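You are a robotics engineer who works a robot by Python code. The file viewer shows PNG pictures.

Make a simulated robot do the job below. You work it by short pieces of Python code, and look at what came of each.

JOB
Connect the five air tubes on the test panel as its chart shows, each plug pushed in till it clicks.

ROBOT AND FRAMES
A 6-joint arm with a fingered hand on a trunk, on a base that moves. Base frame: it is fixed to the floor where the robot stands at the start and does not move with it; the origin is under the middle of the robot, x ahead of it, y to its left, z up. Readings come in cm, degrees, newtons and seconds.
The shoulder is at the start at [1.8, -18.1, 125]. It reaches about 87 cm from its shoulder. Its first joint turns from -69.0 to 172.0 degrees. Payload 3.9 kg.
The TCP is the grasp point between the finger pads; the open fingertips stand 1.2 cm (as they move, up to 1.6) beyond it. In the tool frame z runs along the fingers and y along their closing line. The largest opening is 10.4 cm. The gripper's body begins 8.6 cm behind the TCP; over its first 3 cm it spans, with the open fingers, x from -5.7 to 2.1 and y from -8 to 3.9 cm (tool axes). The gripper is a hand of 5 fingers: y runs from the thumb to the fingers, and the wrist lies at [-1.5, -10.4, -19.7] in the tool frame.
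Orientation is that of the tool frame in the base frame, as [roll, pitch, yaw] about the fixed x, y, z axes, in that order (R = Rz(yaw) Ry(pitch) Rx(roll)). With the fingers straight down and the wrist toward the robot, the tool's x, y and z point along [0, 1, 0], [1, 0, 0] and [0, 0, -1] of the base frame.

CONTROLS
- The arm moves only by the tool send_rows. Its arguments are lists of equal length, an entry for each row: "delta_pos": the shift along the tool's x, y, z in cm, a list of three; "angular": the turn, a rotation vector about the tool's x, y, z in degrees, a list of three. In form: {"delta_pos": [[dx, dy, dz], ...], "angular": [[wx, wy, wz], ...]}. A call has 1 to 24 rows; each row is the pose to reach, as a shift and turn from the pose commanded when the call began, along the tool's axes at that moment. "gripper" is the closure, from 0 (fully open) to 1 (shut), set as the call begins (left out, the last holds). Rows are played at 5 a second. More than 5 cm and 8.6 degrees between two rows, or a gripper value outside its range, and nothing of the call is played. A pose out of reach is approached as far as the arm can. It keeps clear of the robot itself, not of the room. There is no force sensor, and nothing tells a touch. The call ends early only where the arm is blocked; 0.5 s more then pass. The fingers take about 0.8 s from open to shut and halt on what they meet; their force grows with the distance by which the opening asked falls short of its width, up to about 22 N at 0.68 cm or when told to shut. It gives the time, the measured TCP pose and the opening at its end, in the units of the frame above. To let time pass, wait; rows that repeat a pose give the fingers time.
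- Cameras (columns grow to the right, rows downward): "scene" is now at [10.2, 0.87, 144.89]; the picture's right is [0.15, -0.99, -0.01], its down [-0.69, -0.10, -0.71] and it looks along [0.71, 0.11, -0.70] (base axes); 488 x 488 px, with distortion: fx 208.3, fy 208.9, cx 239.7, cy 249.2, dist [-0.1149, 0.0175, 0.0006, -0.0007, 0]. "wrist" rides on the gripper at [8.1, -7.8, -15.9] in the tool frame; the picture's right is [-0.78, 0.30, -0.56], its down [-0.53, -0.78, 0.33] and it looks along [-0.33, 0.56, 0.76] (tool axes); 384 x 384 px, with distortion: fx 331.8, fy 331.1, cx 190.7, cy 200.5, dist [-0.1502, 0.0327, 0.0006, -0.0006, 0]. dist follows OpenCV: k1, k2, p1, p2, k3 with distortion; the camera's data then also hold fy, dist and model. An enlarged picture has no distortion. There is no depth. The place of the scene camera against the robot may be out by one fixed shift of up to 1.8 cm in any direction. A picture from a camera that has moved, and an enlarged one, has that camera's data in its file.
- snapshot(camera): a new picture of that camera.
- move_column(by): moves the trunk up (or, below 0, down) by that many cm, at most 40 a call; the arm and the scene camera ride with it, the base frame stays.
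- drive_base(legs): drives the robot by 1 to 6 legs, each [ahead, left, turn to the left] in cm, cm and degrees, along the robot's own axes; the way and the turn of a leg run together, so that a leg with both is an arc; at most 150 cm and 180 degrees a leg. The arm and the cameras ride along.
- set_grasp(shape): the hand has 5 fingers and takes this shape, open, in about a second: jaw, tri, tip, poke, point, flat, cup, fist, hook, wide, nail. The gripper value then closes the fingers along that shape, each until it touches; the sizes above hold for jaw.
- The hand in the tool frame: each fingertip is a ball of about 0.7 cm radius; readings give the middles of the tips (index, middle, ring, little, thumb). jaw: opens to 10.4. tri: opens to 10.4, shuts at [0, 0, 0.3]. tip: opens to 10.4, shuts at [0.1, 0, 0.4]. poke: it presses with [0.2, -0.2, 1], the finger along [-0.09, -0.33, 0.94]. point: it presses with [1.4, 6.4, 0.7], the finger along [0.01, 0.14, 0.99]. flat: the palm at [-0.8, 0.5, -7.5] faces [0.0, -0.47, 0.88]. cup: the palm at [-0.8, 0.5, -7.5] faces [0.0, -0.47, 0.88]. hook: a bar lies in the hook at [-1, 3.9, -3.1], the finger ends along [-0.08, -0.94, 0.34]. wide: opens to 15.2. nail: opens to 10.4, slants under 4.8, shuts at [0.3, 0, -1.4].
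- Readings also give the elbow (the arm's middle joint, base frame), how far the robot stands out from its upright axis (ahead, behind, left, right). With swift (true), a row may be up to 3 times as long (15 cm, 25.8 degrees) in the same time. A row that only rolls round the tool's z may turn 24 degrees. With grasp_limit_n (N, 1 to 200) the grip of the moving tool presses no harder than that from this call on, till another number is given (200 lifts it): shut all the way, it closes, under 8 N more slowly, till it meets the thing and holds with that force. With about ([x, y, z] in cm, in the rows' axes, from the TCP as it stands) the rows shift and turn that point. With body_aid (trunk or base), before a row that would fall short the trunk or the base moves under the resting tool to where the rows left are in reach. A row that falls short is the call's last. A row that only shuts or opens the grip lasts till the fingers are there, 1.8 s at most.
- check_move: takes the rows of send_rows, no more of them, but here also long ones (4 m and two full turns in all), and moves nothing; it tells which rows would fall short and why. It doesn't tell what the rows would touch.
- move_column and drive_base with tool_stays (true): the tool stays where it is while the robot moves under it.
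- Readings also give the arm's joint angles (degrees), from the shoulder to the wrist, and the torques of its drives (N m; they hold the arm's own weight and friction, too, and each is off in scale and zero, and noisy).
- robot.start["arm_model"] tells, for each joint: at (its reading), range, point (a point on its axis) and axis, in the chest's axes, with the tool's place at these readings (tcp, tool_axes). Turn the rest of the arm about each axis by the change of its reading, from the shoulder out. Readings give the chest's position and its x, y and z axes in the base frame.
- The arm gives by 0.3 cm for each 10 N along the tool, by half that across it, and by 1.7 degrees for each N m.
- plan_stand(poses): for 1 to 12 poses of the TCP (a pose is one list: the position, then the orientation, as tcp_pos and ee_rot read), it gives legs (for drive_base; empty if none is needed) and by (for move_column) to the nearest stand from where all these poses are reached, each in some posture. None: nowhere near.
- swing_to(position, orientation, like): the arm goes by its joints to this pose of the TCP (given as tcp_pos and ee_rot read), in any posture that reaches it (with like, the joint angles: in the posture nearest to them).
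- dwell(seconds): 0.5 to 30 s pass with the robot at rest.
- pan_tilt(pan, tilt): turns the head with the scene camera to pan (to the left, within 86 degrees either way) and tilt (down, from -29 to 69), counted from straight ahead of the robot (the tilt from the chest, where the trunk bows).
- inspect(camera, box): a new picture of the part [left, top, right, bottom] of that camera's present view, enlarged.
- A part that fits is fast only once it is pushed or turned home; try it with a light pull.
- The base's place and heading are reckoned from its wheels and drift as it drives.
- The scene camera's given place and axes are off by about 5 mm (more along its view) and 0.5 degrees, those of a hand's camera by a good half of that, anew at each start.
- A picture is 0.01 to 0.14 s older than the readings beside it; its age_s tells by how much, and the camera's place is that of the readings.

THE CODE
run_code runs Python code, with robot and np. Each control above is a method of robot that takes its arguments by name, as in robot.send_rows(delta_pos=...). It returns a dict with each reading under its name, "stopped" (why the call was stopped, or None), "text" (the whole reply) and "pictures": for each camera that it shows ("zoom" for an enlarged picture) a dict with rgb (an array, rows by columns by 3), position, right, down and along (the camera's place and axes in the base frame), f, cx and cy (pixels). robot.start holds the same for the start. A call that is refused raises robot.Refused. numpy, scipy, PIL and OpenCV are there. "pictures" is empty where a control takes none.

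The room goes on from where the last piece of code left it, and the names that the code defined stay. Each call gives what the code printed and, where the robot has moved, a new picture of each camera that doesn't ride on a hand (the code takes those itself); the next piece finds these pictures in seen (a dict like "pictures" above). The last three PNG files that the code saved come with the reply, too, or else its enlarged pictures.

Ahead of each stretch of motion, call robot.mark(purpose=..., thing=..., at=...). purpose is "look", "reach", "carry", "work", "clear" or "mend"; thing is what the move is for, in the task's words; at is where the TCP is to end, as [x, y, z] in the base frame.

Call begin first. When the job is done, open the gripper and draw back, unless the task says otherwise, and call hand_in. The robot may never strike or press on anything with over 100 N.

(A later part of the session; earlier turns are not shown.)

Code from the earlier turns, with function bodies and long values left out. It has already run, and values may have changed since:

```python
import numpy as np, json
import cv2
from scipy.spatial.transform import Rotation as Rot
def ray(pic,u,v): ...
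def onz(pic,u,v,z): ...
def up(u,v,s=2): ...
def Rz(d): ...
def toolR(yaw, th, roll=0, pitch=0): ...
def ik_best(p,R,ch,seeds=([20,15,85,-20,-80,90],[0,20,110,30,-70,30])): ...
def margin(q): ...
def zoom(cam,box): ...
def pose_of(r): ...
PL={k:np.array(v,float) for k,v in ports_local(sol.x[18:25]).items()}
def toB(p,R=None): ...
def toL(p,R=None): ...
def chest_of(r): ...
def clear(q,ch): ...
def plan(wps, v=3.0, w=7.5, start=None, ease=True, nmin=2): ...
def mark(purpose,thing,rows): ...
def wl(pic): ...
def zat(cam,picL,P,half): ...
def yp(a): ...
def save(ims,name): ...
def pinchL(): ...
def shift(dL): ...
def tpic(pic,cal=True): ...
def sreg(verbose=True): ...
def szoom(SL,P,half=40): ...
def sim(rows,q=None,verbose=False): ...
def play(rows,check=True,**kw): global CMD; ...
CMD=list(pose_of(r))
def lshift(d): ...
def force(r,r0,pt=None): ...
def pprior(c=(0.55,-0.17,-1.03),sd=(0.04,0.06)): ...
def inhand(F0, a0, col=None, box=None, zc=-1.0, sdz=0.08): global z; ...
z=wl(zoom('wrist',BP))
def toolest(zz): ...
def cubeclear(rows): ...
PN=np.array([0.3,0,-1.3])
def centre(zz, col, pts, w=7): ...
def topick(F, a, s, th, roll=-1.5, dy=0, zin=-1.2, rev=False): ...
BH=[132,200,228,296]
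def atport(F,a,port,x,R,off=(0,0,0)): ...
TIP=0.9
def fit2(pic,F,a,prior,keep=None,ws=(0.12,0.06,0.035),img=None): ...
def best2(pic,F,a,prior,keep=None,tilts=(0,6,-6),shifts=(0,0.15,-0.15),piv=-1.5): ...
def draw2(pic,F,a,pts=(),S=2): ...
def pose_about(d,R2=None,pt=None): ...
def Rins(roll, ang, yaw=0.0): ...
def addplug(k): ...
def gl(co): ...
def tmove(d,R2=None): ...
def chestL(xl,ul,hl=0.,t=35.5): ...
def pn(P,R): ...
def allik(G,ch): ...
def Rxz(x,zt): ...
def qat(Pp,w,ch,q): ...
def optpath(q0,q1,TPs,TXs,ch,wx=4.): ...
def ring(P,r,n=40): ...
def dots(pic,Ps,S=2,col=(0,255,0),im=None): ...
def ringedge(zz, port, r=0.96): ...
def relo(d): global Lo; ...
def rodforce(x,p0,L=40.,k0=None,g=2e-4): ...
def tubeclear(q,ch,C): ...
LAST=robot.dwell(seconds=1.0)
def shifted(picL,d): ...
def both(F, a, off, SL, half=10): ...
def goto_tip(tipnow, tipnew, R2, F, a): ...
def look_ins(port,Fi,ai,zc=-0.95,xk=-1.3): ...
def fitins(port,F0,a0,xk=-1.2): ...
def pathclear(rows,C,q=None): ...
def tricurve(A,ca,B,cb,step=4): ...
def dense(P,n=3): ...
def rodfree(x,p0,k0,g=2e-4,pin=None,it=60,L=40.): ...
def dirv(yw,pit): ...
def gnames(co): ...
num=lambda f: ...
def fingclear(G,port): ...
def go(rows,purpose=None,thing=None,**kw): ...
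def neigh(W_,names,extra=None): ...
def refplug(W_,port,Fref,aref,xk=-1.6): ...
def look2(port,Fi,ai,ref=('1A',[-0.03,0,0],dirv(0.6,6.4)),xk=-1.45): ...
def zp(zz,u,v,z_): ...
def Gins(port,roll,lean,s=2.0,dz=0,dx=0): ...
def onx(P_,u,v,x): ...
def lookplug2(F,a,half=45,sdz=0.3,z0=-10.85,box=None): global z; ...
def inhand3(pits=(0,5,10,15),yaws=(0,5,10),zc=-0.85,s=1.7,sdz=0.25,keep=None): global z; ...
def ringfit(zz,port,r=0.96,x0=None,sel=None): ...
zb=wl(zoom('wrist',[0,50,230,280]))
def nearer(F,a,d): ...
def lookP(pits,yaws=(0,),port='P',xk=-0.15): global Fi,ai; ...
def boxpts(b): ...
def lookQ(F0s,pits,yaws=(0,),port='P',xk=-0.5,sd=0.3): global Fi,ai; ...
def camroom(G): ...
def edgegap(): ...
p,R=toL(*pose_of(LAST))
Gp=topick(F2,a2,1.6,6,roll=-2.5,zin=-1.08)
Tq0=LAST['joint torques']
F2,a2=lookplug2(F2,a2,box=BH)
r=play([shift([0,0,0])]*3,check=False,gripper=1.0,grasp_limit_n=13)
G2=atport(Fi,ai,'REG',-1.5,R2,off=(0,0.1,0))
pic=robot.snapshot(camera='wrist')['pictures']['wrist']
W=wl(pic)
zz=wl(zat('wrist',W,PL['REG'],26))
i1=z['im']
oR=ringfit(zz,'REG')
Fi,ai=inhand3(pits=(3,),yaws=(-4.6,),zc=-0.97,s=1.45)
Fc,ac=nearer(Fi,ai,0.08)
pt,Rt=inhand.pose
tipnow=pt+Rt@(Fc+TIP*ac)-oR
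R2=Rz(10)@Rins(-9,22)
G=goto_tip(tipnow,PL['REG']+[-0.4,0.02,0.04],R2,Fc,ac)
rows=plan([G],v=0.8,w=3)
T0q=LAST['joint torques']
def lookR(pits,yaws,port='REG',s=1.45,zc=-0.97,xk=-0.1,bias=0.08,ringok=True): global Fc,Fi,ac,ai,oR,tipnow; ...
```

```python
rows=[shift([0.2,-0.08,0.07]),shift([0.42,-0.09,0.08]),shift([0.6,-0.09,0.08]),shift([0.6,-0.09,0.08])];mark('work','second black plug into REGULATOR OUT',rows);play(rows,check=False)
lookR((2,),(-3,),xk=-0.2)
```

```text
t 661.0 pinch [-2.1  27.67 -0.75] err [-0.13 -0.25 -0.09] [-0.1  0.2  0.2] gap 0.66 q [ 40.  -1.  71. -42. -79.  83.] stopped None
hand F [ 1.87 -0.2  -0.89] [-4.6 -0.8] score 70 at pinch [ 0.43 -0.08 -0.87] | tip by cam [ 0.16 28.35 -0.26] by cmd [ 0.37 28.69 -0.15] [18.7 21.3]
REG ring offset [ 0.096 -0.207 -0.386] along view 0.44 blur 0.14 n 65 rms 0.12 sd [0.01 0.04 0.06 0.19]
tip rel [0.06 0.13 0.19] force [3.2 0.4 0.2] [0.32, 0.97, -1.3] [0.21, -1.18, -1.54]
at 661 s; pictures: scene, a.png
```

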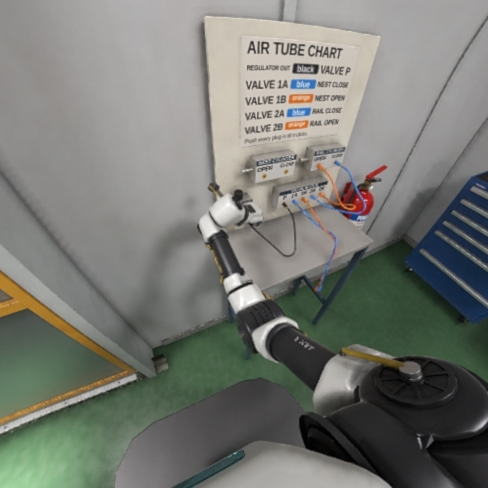

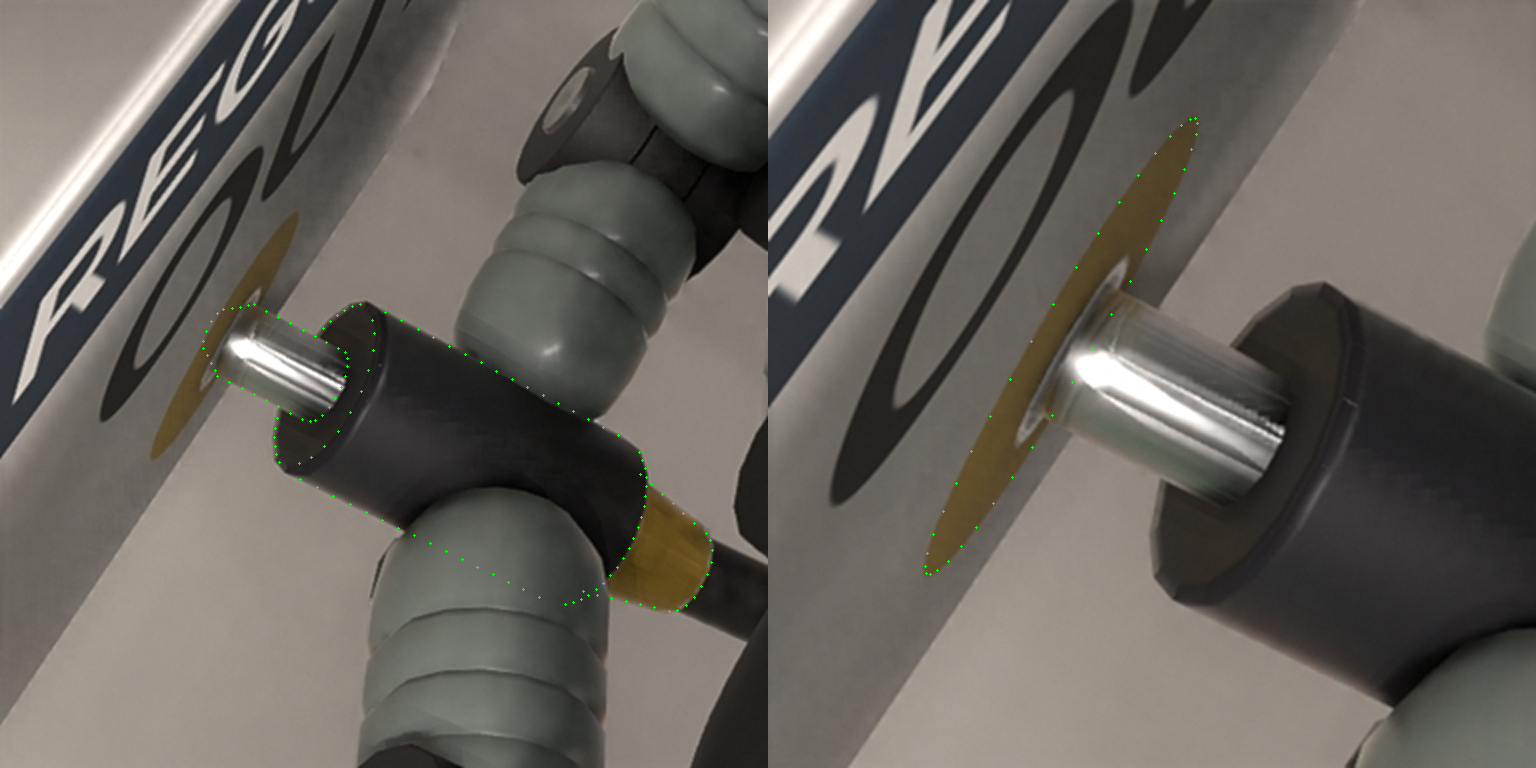

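```python
SEAT=np.array([0.45,-0.1,-0.92]);Rn=toL(*CMD)[1];Rf=Rz(-2)@Rins(-10,12);rv=Rot.from_matrix(Rf@Rn.T).as_rotvec();a0=dirv(18.7,21.3);rows=[]
for t in (0.12,0.3,0.5,0.7,0.88,1,1):
    at_=a0*(1-t)+np.array([1,0,0])*t;at_/=np.linalg.norm(at_);d=2.35*(a0-at_)+t*np.array([0.17,0.0,0.02])
    rows.append(toB(*pose_about(d,Rot.from_rotvec(rv*t).as_matrix()@Rn,SEAT)))
print(cubeclear(rows));go(rows,grasp_limit_n=14)
print(force(LAST,T0q)[0],LAST['fingertips'])
zr=zoom('wrist',BH);SL=sreg();zs=szoom(SL,PL['REG']+[-2.5,0,0],9)
save([cv2.resize(zr['rgb'],None,fx=2,fy=2,interpolation=cv2.INTER_CUBIC),draw2(zs,PL['REG']+[-0.6,0,-0.1],np.array([1.,0,0]))],'a.png')
```

```text
(2.855386908818721, 'panel')
rows 7 clear (1.3, 'thumb', 'reg') margin 20 err 0.00 maxdq 4 q2max -1 q [ 52.  -3.  51. -50. -91.  93.] OK
t 662.8 pinch [-2.11 28.37  0.15] err [-0.08 -0.32 -0.11] [-0.2  0.3  0.2] gap 0.6 q [ 51.  -4.  52. -50. -92.  92.] stopped None
[0.9 3.3 3.2] [[0.32, 0.97, -1.3], [-0.81, -0.27, -5.84], [-2.47, -0.41, -6.59], [-3.64, -0.59, -6.99], [0.21, -1.18, -1.54]]
scene reg ['NC', 'NO'] [0.01 0.01 0.11] [0.2  0.04 0.18] rms 0.69
at 663 s; pictures: scene, a.png
```

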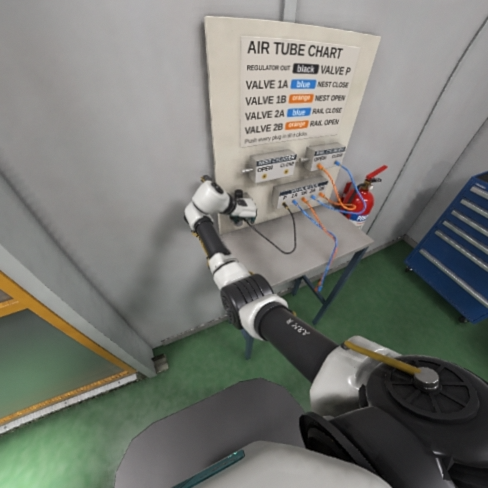

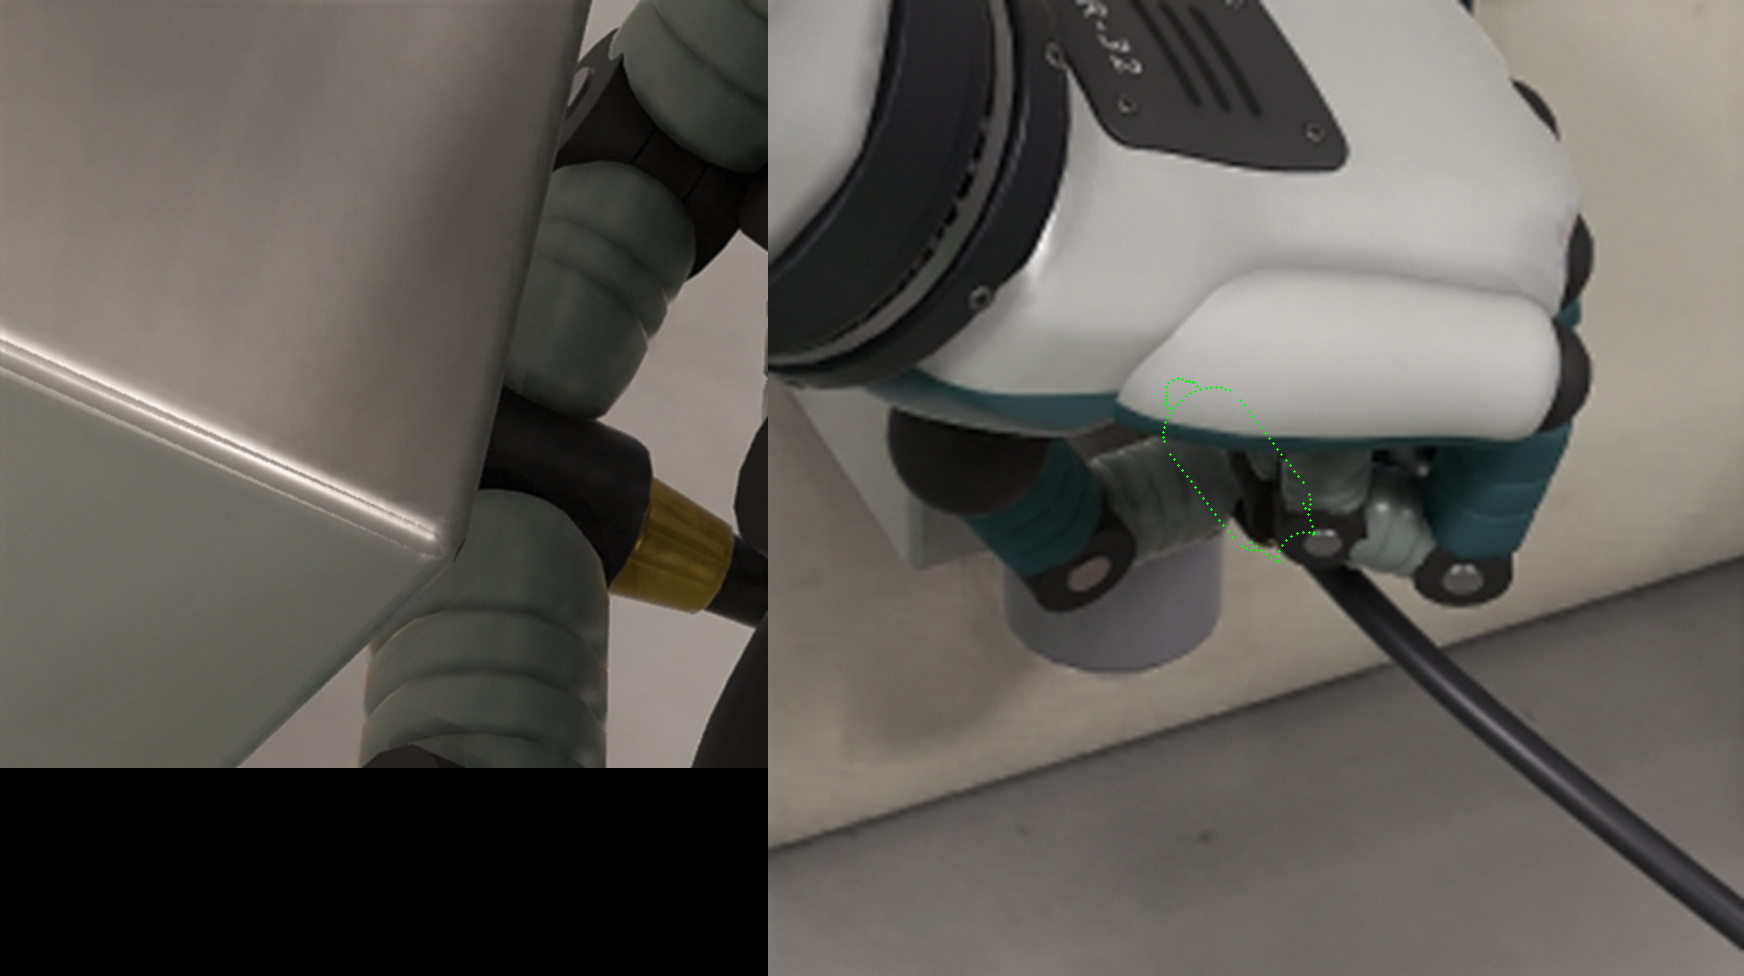

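```python
def lookrear(F0,pits,yaws,port='REG',xk=-1.9,seat=(0.45,-0.1,-0.85)):
    global Fi,ai
    zr=zoom('wrist',BH);T_=tpic(zr);zw=wl(zr);pt,Rt=toolest(zw);inhand.zr=zr;inhand.pose=(pt,Rt);img=cv2.GaussianBlur(T_['rgb'].astype(np.float32),(0,0),0.8);res=[]
    keep=lambda k,P_,u:((pt+Rt@P_)[0]<xk);pr=pprior(seat,(0.08,0.15))
    for pi_ in pits:
        for ya in yaws:
            for ds in (0,0.12,-0.12):
                a_=dirv(ya,pi_);res.append(fit2(T_,np.array(seat)+(F0+ds)*a_,a_,pr,keep,img=img))
    res.sort(key=lambda r:-r[2])
    for r_ in res[:3]: print('  ',r_[0].round(2),np.round(yp(r_[1]),1),round(r_[2],1))
    Fi,ai,sc,E=res[0];a_=Rt@ai;F_=pt+Rt@Fi-PL[port];x=Fi+ai*(0.45-Fi[0])/ai[0]
    print('seat',x.round(2),'| local F',F_.round(2),'tip',(F_+TIP*a_).round(2),np.round(yp(a_),1),'force',force(LAST,T0q)[0],LAST['fingertips'][0],LAST['fingertips'][4]);lookrear.im=draw2(T_,Fi,ai);save([lookrear.im],'a.png')
lookrear(1.4,(6,12),(-5,0))
```

```text
[ 1.82 -0.21 -0.67] [-4.1  8.6] 32.6
   [ 1.82 -0.21 -0.67] [-4.1  8.6] 32.6
   [ 1.82 -0.21 -0.67] [-4.1  8.6] 32.6
seat [ 0.45 -0.11 -0.88] | local F [-0.53 -0.05 -0.03] tip [ 0.37 -0.01  0.  ] [2.6 2.3] force [0.9 3.3 3.2] [0.32, 0.97, -1.3] [0.21, -1.18, -1.54]
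at 663 s; pictures: a.png
```

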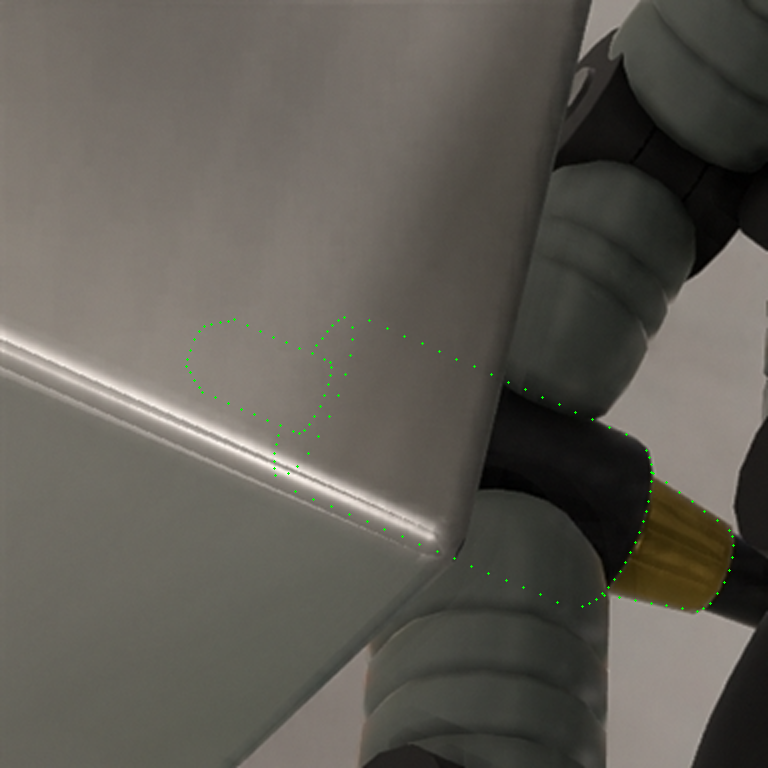

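```python
T0q=LAST['joint torques']
rows=[shift([0.15,0.04,0.04]),shift([0.35,0.07,0.07]),shift([0.55,0.08,0.08]),shift([0.75,0.08,0.08]),shift([0.75,0.08,0.08])];sim(rows);play(rows,check=False,grasp_limit_n=18)
lookrear(1.3,(10,),(-3,),xk=-1.95)
```

```text
rows 5 clear (0.5, 'thumb', 'reg') margin 20 err 0.01 maxdq 2 q2max -3 q [ 53.  -3.  48. -50. -90.  94.] OK
t 664.1 pinch [-1.72 28.52  0.29] err [-0.45 -0.25 -0.05] [-0.2  0.4 -0. ] gap 0.59 q [ 53.  -4.  49. -50. -91.  93.] stopped None
   [ 1.64 -0.14 -0.59] [-4.  10.4] 37.0
   [ 1.64 -0.14 -0.59] [-4.  10.4] 36.6
   [ 1.71 -0.06 -0.35] [-0.  19.2] 14.3
seat [ 0.45 -0.06 -0.8 ] | local F [-0.43 -0.12 -0.15] tip [ 0.47 -0.09 -0.15] [2.  0.4] force [ 7.6 -0.7 -0.9] [0.38, 0.99, -1.27] [0.24, -1.1, -1.65]
at 664 s; pictures: scene, a.png
```

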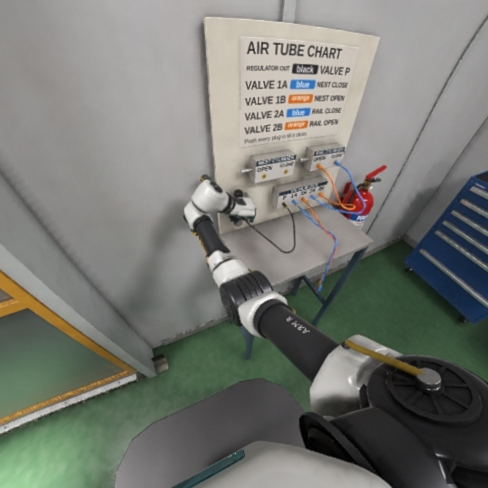

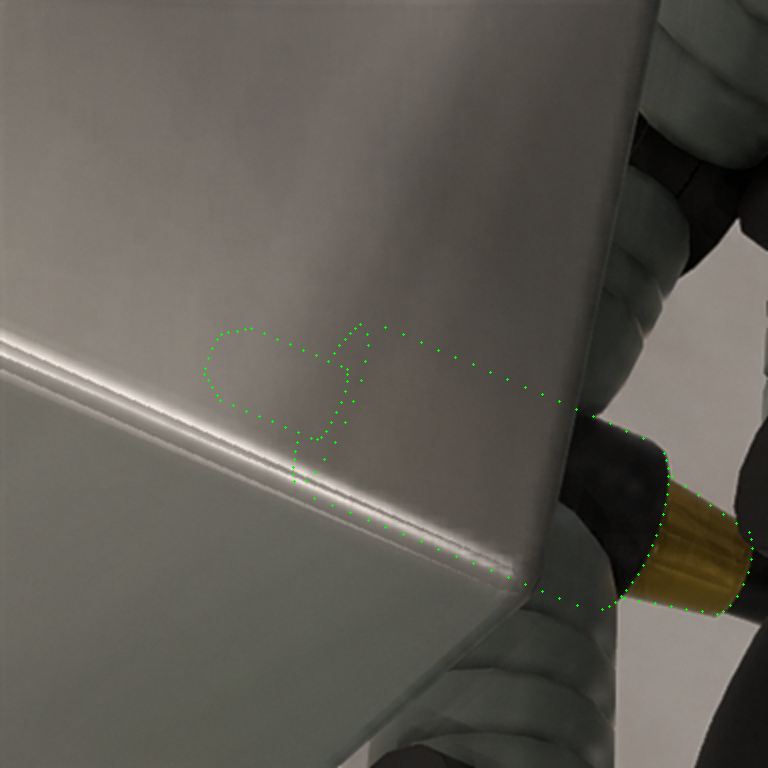

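```python
R3=Rz(0)@Rins(-10,18);R25=Rz(-1)@Rins(-10,14.5)
rows=[shift([-0.3,0,0]),shift([-0.45,0,0]),toB(*pose_about([-0.85,-0.06,-0.2],R25,SEAT)),toB(*pose_about([-1.3,-0.15,-0.5],R3,SEAT))];rows+=rows[-1:];play(rows,check=False,gripper=0.83)
lookQ([[2.35,-0.2,-0.7],[2.35,0,-0.5]],(8,14),(-6,0),port='REG',xk=-1.0)
```

```text
t 665.8 pinch [-2.68 28.3  -0.33] err [-0.06 -0.31 -0.15] [-0.1  0.1 -0.1] gap 1.83 q [ 45.  -4.  62. -50. -87.  92.] stopped None
tool F [ 2.53  0.01 -0.55] [-3.5 11.7] score 56 at pinch [ 0.4   0.14 -1.  ] | local F [-0.37 -0.11 -0.18] [4.3 5.4] force [-2.9 -0.9 -1.9] [0.26, 1.67, -1.42] [0.28, -1.75, -1.5] gap 1.83
at 666 s; pictures: scene, a.png
```

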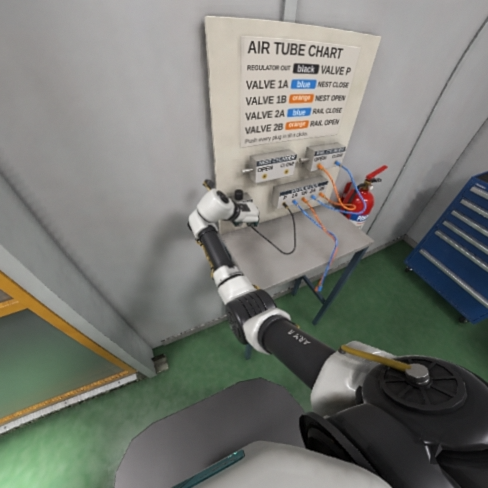

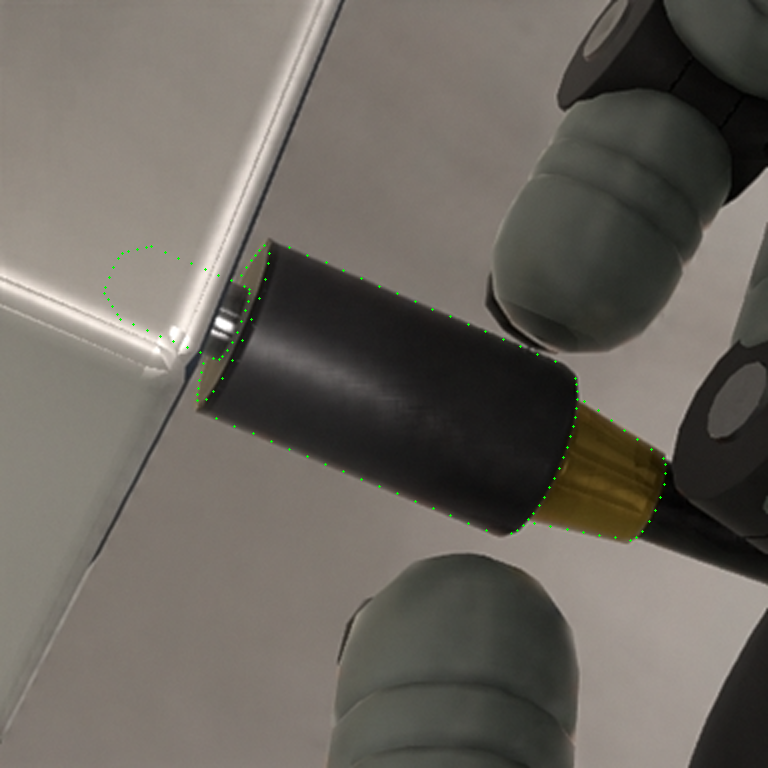

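```python
G=tmove([0.17,0.2,0.04]);play([G,G],check=False)
play([G,G,G],check=False,gripper=1.0,grasp_limit_n=17);T0q=LAST['joint torques'];print(LAST['fingertips'])
rows=[shift([0.03,0.09,0.11]),shift([0.08,0.18,0.22]),shift([0.08,0.18,0.22])];play(rows,check=False)
lookQ([[2.3,-0.05,-0.45]],(14,18),(-3,1),port='REG',xk=-0.9)
```

```text
t 666.6 pinch [-2.66 28.19 -0.2 ] err [-0.21 -0.22 -0.07] [-0.1  0.1 -0.1] gap 1.83 q [ 45.  -4.  61. -50. -87.  91.] stopped None
t 667.9 pinch [-2.6  28.08 -0.16] err [-0.16 -0.33 -0.03] [-0.1  0.1 -0.2] gap 0.78 q [ 45.  -3.  61. -50. -87.  91.] stopped None
[[0.64, 0.98, -1.46], [-0.89, -0.42, -5.4], [-2.56, -0.73, -6.22], [-3.65, -0.82, -6.74], [0.27, -1.22, -1.52]]
t 669.0 pinch [-2.58 28.51 -0.02] err [-0.22 -0.08 -0.11] [-0.1  0.1 -0.2] gap 0.74 q [ 45.  -4.  61. -50. -88.  91.] stopped None
tool F [ 2.3  -0.1  -0.39] [-3.8 16.2] score 37 at pinch [ 0.4   0.02 -0.95] | local F [-0.44 -0.04 -0.34] [3.6 0.9] force [0.9 0.8 0.3] [0.33, 1.11, -1.4] [0.27, -1.22, -1.52] gap 0.74
at 669 s; pictures: scene, a.png
```

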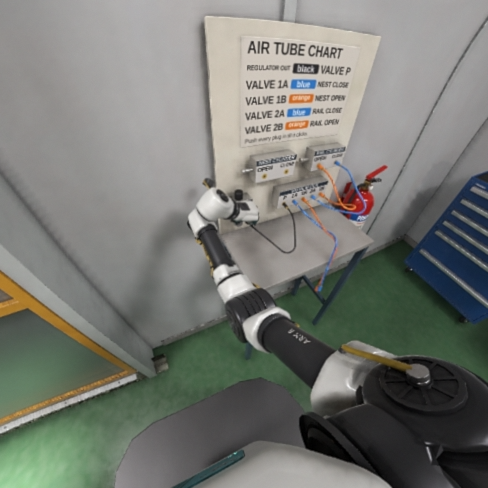

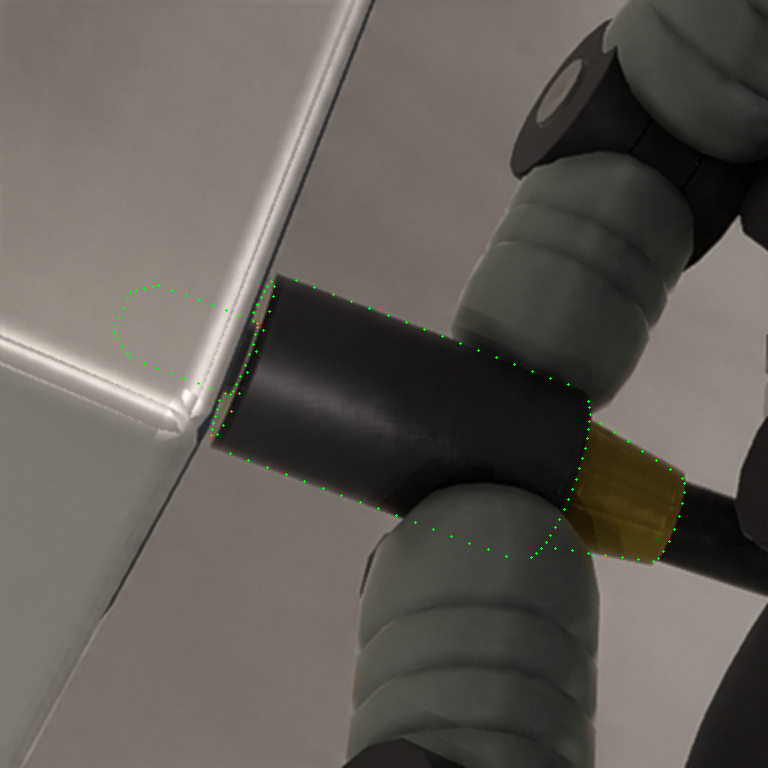

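```python
rows=[shift([0.2,0.08,0]),shift([0.45,0.13,0]),shift([0.7,0.16,0]),shift([0.95,0.18,0]),shift([1.2,0.2,0]),shift([1.2,0.2,0])];sim(rows);mark('work','second black plug into REGULATOR OUT',rows);play(rows,check=False,grasp_limit_n=18)
lookrear(1.65,(16,),(-6,-2),xk=-1.15,seat=(0.45,-0.05,-0.98))
```

```text
rows 6 clear (0.8, 'pip', 'reg') margin 20 err 0.01 maxdq 1 q2max -3 q [ 48.  -3.  56. -50. -86.  93.] OK
t 670.3 pinch [-1.83 28.45 -0.16] err [-0.67 -0.34 -0.24] [-0.1  0.2 -0.4] gap 0.8 q [ 47.  -4.  57. -50. -87.  93.] stopped None
   [ 2.08 -0.04 -0.48] [-2.2 15.7] 28.4
   [ 2.08 -0.04 -0.49] [-2.3 15.7] 28.3
   [ 2.08 -0.04 -0.49] [-2.2 15.7] 28.3
seat [ 0.45  0.03 -0.94] | local F [ 0.2  -0.14 -0.22] tip [ 1.1  -0.11 -0.2 ] [2.2 1.7] force [12.9  0.6 -0.1] [0.33, 1.11, -1.4] [0.23, -1.23, -1.61]
at 670 s; pictures: scene, a.png
```

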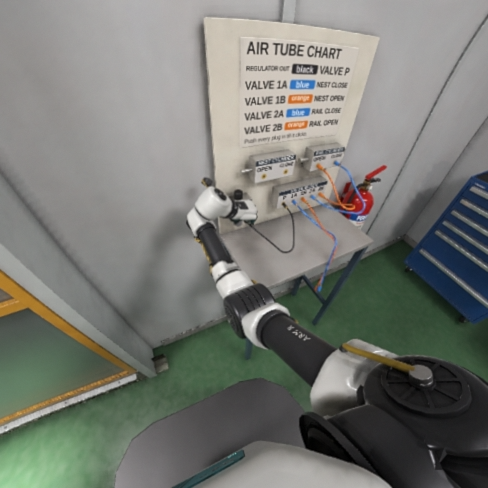

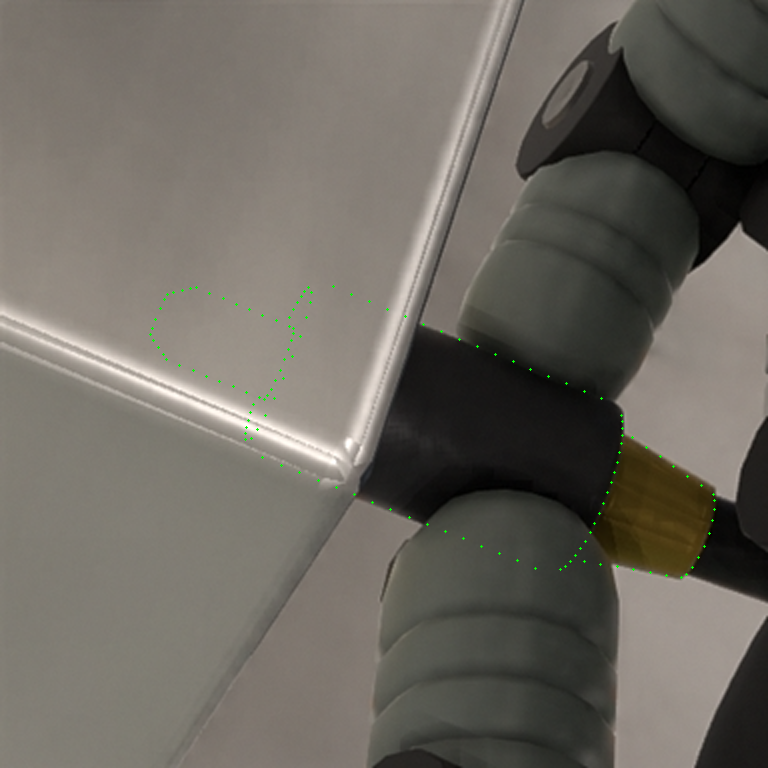

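```python
rows=[shift([-0.5,-0.04,0]),shift([-1.0,-0.08,0]),shift([-1.45,-0.1,0]),shift([-1.45,-0.1,0])];mark('work','black air tube plug in REGULATOR OUT',rows);play(rows,check=False)
lookrear(1.9,(16,),(-3,2),xk=-0.9,seat=(0.45,-0.05,-0.98))
```

```text
t 671.6 pinch [-2.17 28.57 -0.05] err [ 0.45 -0.12 -0.13] [-0.2 -0.   0.1] gap 0.73 q [ 45.  -4.  62. -50. -88.  91.] stopped None
   [ 2.42  0.01 -0.35] [ 0.7 14.9] 21.3
   [ 2.42  0.01 -0.35] [ 0.7 14.9] 21.1
   [ 2.33 -0.1  -0.62] [-3.9  4.6] 20.5
seat [ 0.45 -0.01 -0.87] | local F [-0.02 -0.02 -0.09] tip [ 0.87 -0.03 -0.04] [-0.1  3.1] force [-11.5   1.5   1.2] [0.33, 1.11, -1.4] [0.52, -1.29, -1.65]
at 672 s; pictures: scene, a.png
```

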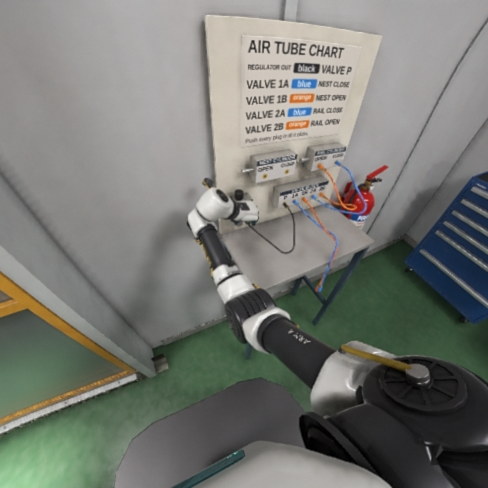

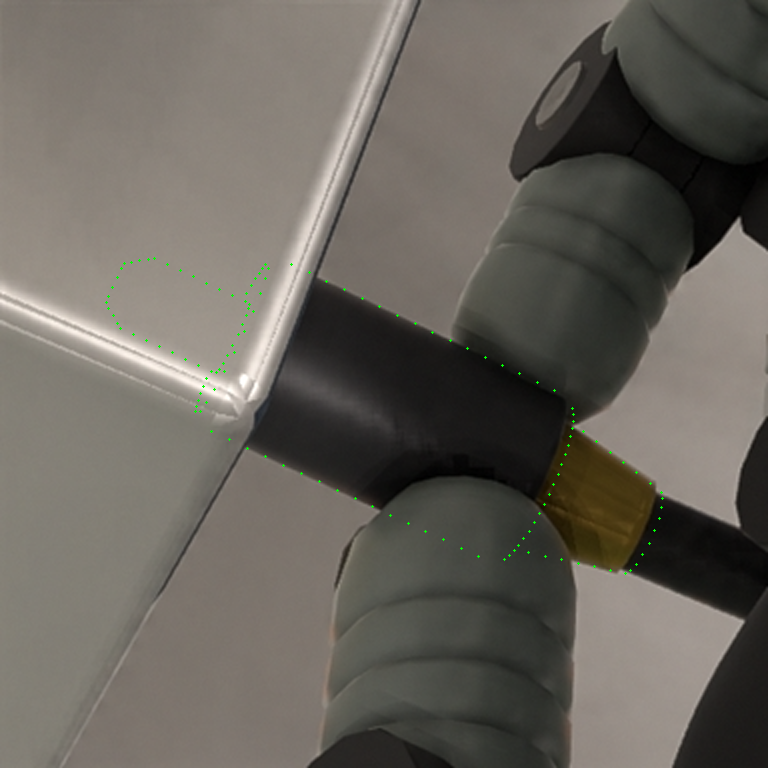

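```python
addplug('REG');SL=sreg();SLa=SL
zc_=szoom(SL,[-22,4,-12],48);zd=szoom(SL,[-28,9,-22],14);ZA1=(zc_,zd)
save([cv2.resize(zc_['rgb'],None,fx=2,fy=2,interpolation=cv2.INTER_CUBIC),cv2.resize(zd['rgb'],None,fx=2,fy=2,interpolation=cv2.INTER_CUBIC)],'a.png');print(SL['position'])
```

```text
scene reg ['NC', 'NO'] [0.01 0.01 0.11] [0.2  0.04 0.18] rms 0.69
[-55.784  55.511  47.494]
at 672 s; pictures: a.png
```

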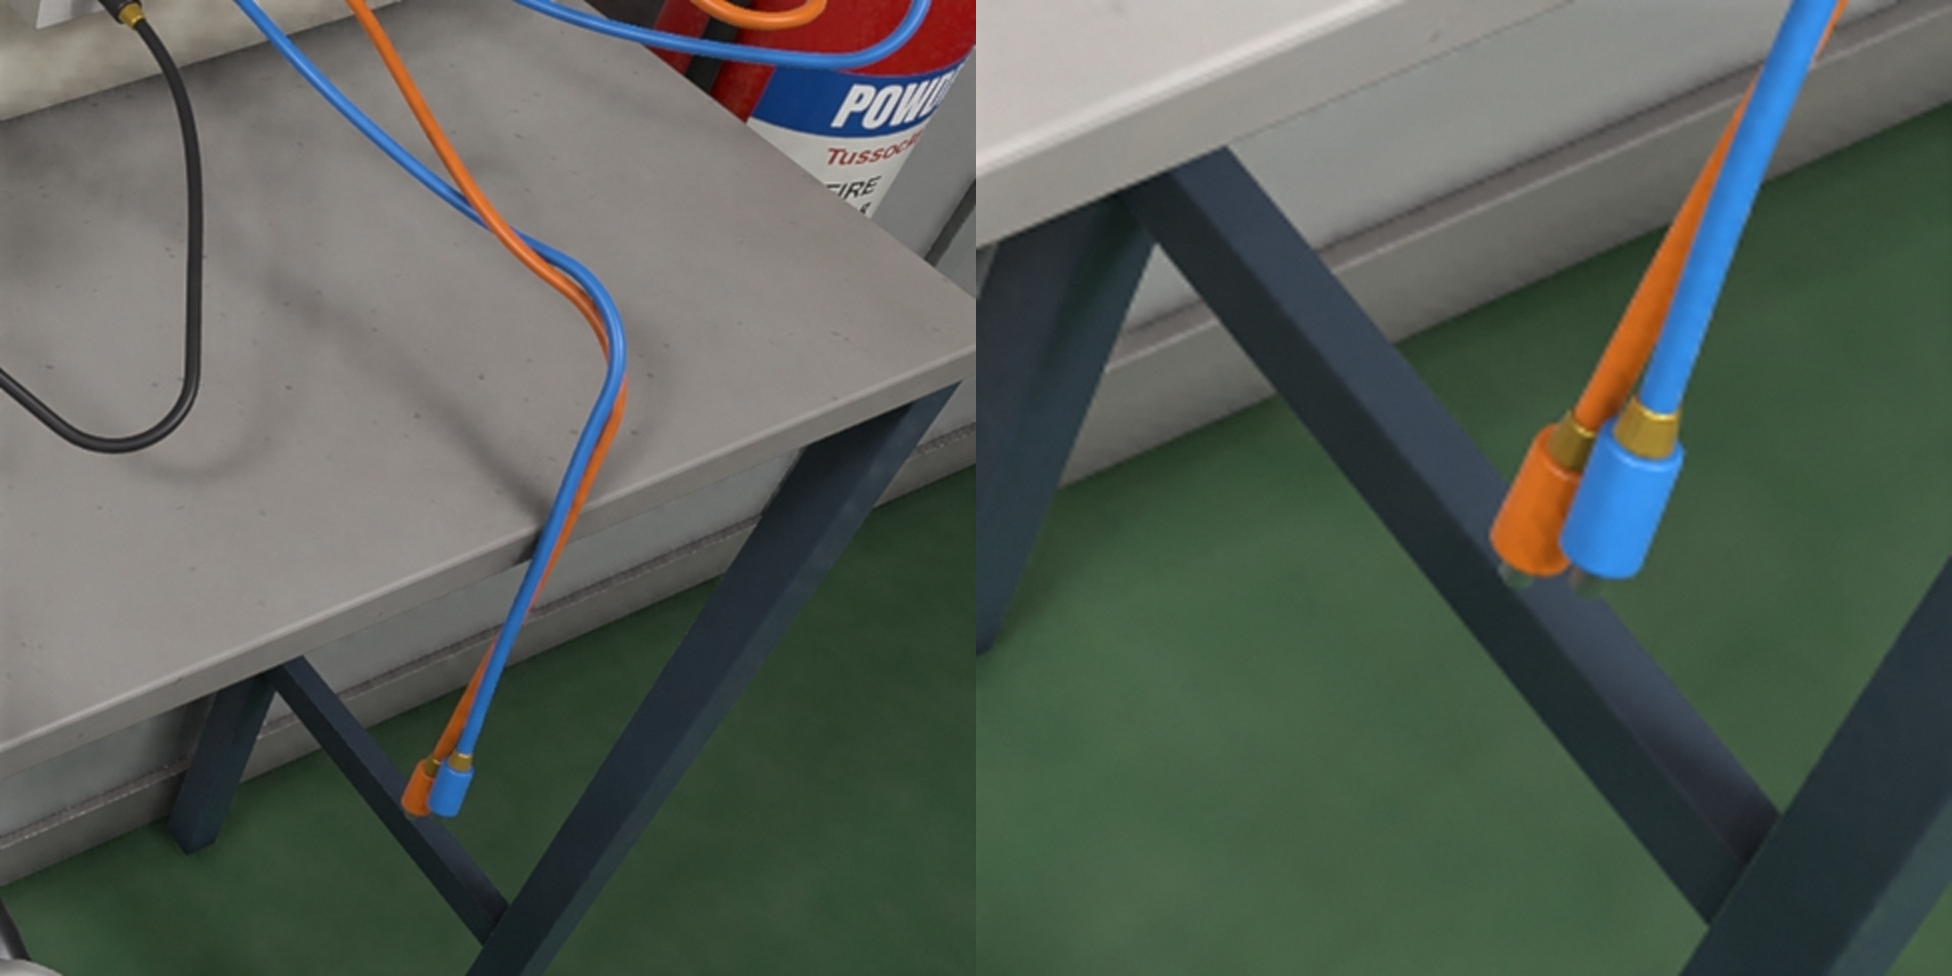

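```python
def U_(pts,dx=0): return [up(u-dx,v) for u,v in pts]
bA=centre(zc_,'b',U_([(245,5),(300,65),(370,130),(440,187),(520,238),(575,268),(610,315),(617,360),(597,420),(565,500),(530,585),(495,672),(465,748)]),w=6)
oA=centre(zc_,'o',U_([(360,5),(400,80),(440,150),(480,207),(525,257),(570,290),(597,325)]),w=6)
bB=centre(zb,'b',U_([(1315,97),(1365,165),(1420,220),(1480,268),(1530,305),(1555,345),(1562,390),(1550,450),(1530,520),(1510,595),(1492,660)],976),w=5)
oB=centre(zb,'o',U_([(1418,138),(1437,190),(1462,245),(1495,293),(1527,325),(1548,352)],976),w=5)
print('blue\n',tricurve(zc_,bA,zb,bB,6).round(1));print('orange\n',tricurve(zc_,oA,zb,oB,6).round(1))
for nm,fer_,tip_ in (('b',(1650,432),(1590,578)),('o',(1572,447),(1516,572))):
    o,d=ray(zd,*up(fer_[0]-976,fer_[1]));print(nm,[ (o+d*(z_-o[2])/d[2]).round(1).tolist() for z_ in (-16,-18,-20,-22)])
```

```text
blue
 [[ -2.1   3.1  -1.7   0. ]
 [ -2.    0.5  -4.5   0. ]
 [ -2.1  -1.9  -7.    0. ]
 [ -2.1  -4.8  -9.9   0. ]
 [ -1.8  -8.3 -13.1   0. ]]
orange
 []
b [[-30.9, 10.2, -16.0], [-30.1, 8.8, -18.0], [-29.3, 7.4, -20.0], [-28.5, 5.9, -22.0]]
o [[-30.6, 11.4, -16.0], [-29.8, 10.0, -18.0], [-29.0, 8.6, -20.0], [-28.2, 7.2, -22.0]]
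at 672 s; pictures: none, as the robot has not moved
```

```python
for px in [(556,520),(548,540),(540,560),(573,520),(565,540)]: print(px,onx(zc_,*up(*px),-25.75).round(1))
HP={}
for nm,fer_,tip_ in (('b',(1650,432),(1590,578)),('o',(1572,447),(1516,572))):
    best=[]
    for z_ in (-17,-19,-21,-23):
        f_=onz(zd,*up(fer_[0]-976,fer_[1]),z_);o,d=ray(zd,*up(tip_[0]-976,tip_[1]));tt=np.linspace(0,120,6000);Pp=o+np.outer(tt,d);k=np.where(np.linalg.norm(Pp-f_,axis=1)<3.6)[0][-1];a_=(Pp[k]-f_)/3.6;a_/=np.linalg.norm(a_);F0=f_+2.8*a_
        b=best2(zd,F0,a_,lambda F,a:np.r_[(F[2]-F0[2])/0.3],tilts=(0,8,-8),shifts=(0,0.15));best.append(b);print(nm,z_,b[0].round(1),b[1].round(2),round(b[2]))
    HP[nm]=max(best,key=lambda b:b[2])
save([draw2(zd,*HP['b'][:2]),draw2(zd,*HP['o'][:2])],'a.png')
```

```text
(556, 520) [-25.8   3.3 -10.6]
(548, 540) [-25.8   3.1 -11.8]
(540, 560) [-25.7   3.  -13.2]
(573, 520) [-25.8   2.2 -11.1]
(565, 540) [-25.8   2.  -12.4]
b -17 [-30.6   9.3 -20.2] [-0.14  0.09 -0.99] 43
b -19 [-29.5   7.4 -22.9] [-0.17  0.13 -0.98] 63
b -21 [-29.    6.4 -24.4] [-0.19  0.15 -0.97] 81
b -23 [-28.6   5.7 -25.5] [-0.2   0.17 -0.97] 84
o -17 [-30.4  10.5 -19.9] [-0.08  0.05 -1.  ] 35
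o -19 [-29.3   8.9 -22.2] [-0.07  0.11 -0.99] 55
o -21 [-28.5   7.5 -24.2] [-0.07  0.1  -0.99] 58
o -23 [-27.9   6.3 -26. ] [-0.07  0.11 -0.99] 64
at 672 s; pictures: a.png
```

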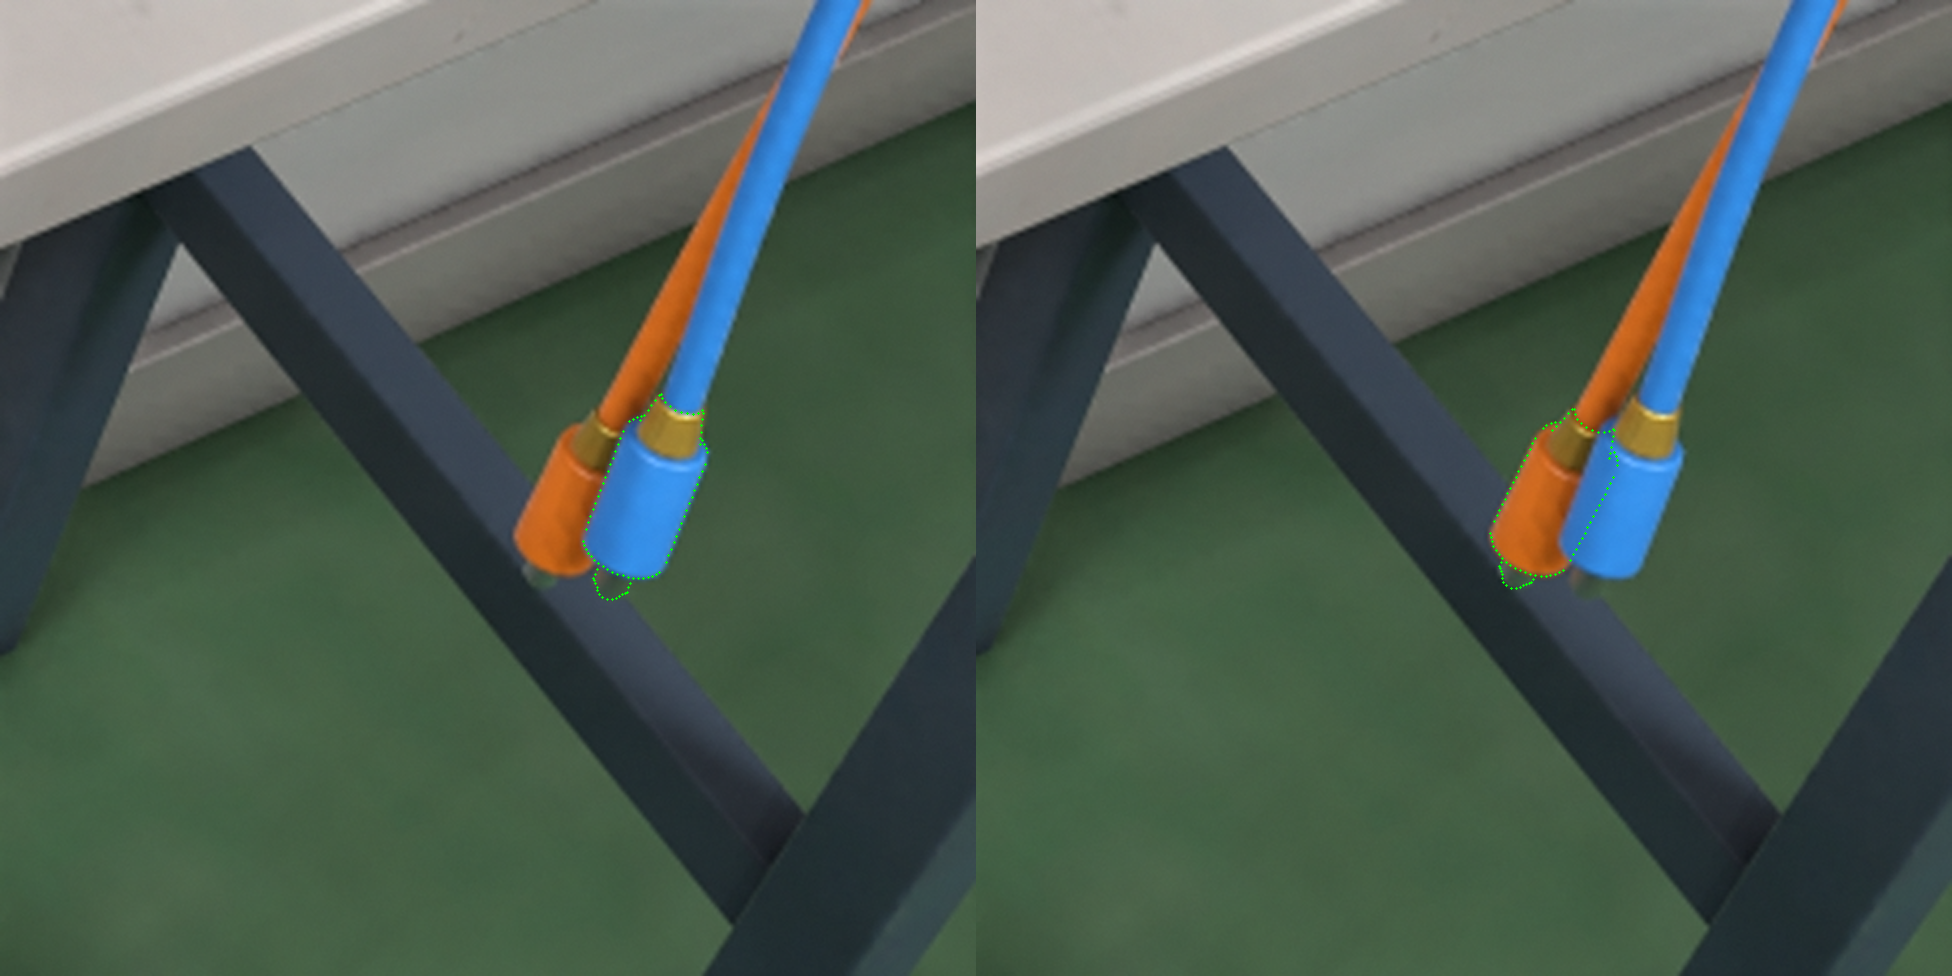

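```python
GH=pn([-28,5.5,-24],Rxz([-0.12,0.33,-0.93],[0,-1,0]));GH2=pn([-28,11,-22.5],Rxz([-0.12,0.33,-0.93],[0,-1,0]))
GM=pn([-28,20,-8],toolR(90,-20,-10));GM2=pn([-17,25,8],toolR(50,10,-10))
def scan(stands,GS,seeds):
    for xl,ul,hl,t in stands:
        c_=chestL(xl,ul,hl,t);s=f'{xl} {ul} {hl} {t}: '
        for (k,G),sd in zip(GS.items(),seeds):
            q,er=ik_best(*toB(*G),c_,seeds=sd);s+=f'\n    {k} {q.round(0).astype(int).tolist()} e{er:.1f} m{margin(q):.0f} c{clear(q,c_)[0]} {clear(q,c_)[1]}' if scan.v else f' {k} m{margin(q):.0f}'+('!' if er>0.1 else '')
        print(s)
scan.v=False
GS={'hang':GH,'pre':GH2,'mid':GM,'mid2':GM2,'NO':Gins('NO',-15,18),'NC':Gins('NC',-15,18)}
sd=[([14,14,40,-109,-41,39],[10,20,70,-90,-40,30])]*2+[([14,14,70,-60,-41,39],[10,20,90,0,-50,0])]*2+[([50,10,60,-45,-90,80],)]*2
scan([(x,u,0,t) for x in (-66,-72,-78) for u in (36,48,60) for t in (25,35.5,45.6)],GS,sd)
```

```text
-66 36 0 25:  hang m10 pre m0! mid m0! mid2 m0! NO m0 NC m8
-66 36 0 35.5:  hang m17 pre m9 mid m0! mid2 m0! NO m1 NC m10
-66 36 0 45.6:  hang m20 pre m14 mid m0! mid2 m0! NO m2 NC m11
-66 48 0 25:  hang m34 pre m22 mid m0! mid2 m0! NO m9 NC m12
-66 48 0 35.5:  hang m32 pre m25 mid m13 mid2 m8 NO m14 NC m21
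-66 48 0 45.6:  hang m19 pre m26 mid m22 mid2 m10 NO m14 NC m24
-66 60 0 25:  hang m49 pre m41 mid m0! mid2 m0! NO m13 NC m19
-66 60 0 35.5:  hang m44 pre m41 mid m18 mid2 m14 NO m23 NC m29
-66 60 0 45.6:  hang m0 pre m19 mid m36 mid2 m30 NO m27 NC m29
-72 36 0 25:  hang m12 pre m2 mid m0! mid2 m0! NO m4 NC m12
-72 36 0 35.5:  hang m17 pre m10 mid m0! mid2 m0! NO m3 NC m12
-72 36 0 45.6:  hang m1 pre m6 mid m0! mid2 m0! NO m-18! NC m3
-72 48 0 25:  hang m32 pre m22 mid m7 mid2 m4 NO m15 NC m20
-72 48 0 35.5:  hang m31 pre m24 mid m22 mid2 m12 NO m15 NC m18
-72 48 0 45.6:  hang m-3 pre m11 mid m22 mid2 m13 NO m6 NC m6
-72 60 0 25:  hang m51 pre m43 mid m9! mid2 m1 NO m22 NC m16
-72 60 0 35.5:  hang m32 pre m39 mid m27 mid2 m20 NO m16 NC m2
-72 60 0 45.6:  hang m-18! pre m-2 mid m44 mid2 m36 NO m3 NC m-18!
-78 36 0 25:  hang m14 pre m5 mid m0! mid2 m0! NO m-18! NC m-18!
-78 36 0 35.5:  hang m18 pre m12 mid m0! mid2 m0! NO m-18! NC m-18!
-78 36 0 45.6:  hang m-18! pre m-18! mid m4 mid2 m0! NO m-18! NC m-18!
-78 48 0 25:  hang m31 pre m22 mid m19 mid2 m11 NO m-18! NC m-18!
-78 48 0 35.5:  hang m28 pre m25 mid m22 mid2 m14 NO m-18! NC m-18!
-78 48 0 45.6:  hang m-18! pre m-18! mid m22 mid2 m15 NO m-18! NC m-18!
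-78 60 0 25:  hang m46 pre m40 mid m21 mid2 m10 NO m-18! NC m-18!
-78 60 0 35.5:  hang m14 pre m28 mid m38 mid2 m27 NO m-18! NC m-18!
-78 60 0 45.6:  hang m-18! pre m-18! mid m42 mid2 m33 NO m-18! NC m-18!
at 672 s; pictures: none, as the robot has not moved
```

```python
scan.v=True;scan([(-66,60,0,35.5)],GS,sd);print(toL(np.r_[LAST['robot x, y, heading'][:2],0]),LAST['trunk travel left (down, up)'])
ch=chest_of(LAST)
for k,G in GS.items(): print(k,allik(G,ch))
```

```text
-66 60 0 35.5: 
    hang [-5, 24, 64, -68, -39, 29] e0.0 m44 c1.5 palm
    pre [-7, 18, 74, -66, -44, 21] e0.0 m41 c0.6 palm
    mid [-26, 49, 126, 0, -56, 36] e0.0 m18 c7.4 pip
    mid2 [23, 21, 123, -2, -101, 42] e0.0 m14 c14.3 pip
    NO [58, 5, 63, -47, -92, 77] e0.0 m23 c1.8 cam
    NC [60, 15, 57, -38, -86, 76] e0.0 m29 c1.8 cam
[-65.828  60.219 -97.627] [-35.5, 10.2]
hang [[-6, 25, 65, -67, -39, 30]]
pre [[-8, 19, 74, -65, -44, 22]]
mid [[-32, 57, 125, -3, -53, 46], [-49, 85, 123, -14, -49, 86]]
mid2 [[21, 24, 124, 1, -101, 44], [21, 58, 117, -148, 90, -121], [-30, 120, 130, 28, -55, 132]]
NO [[57, 6, 65, -46, -93, 76], [56, 18, 82, 144, 103, -117]]
NC [[59, 16, 59, -37, -86, 75], [58, 29, 73, 154, 95, -116]]
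at 672 s; pictures: none, as the robot has not moved
```

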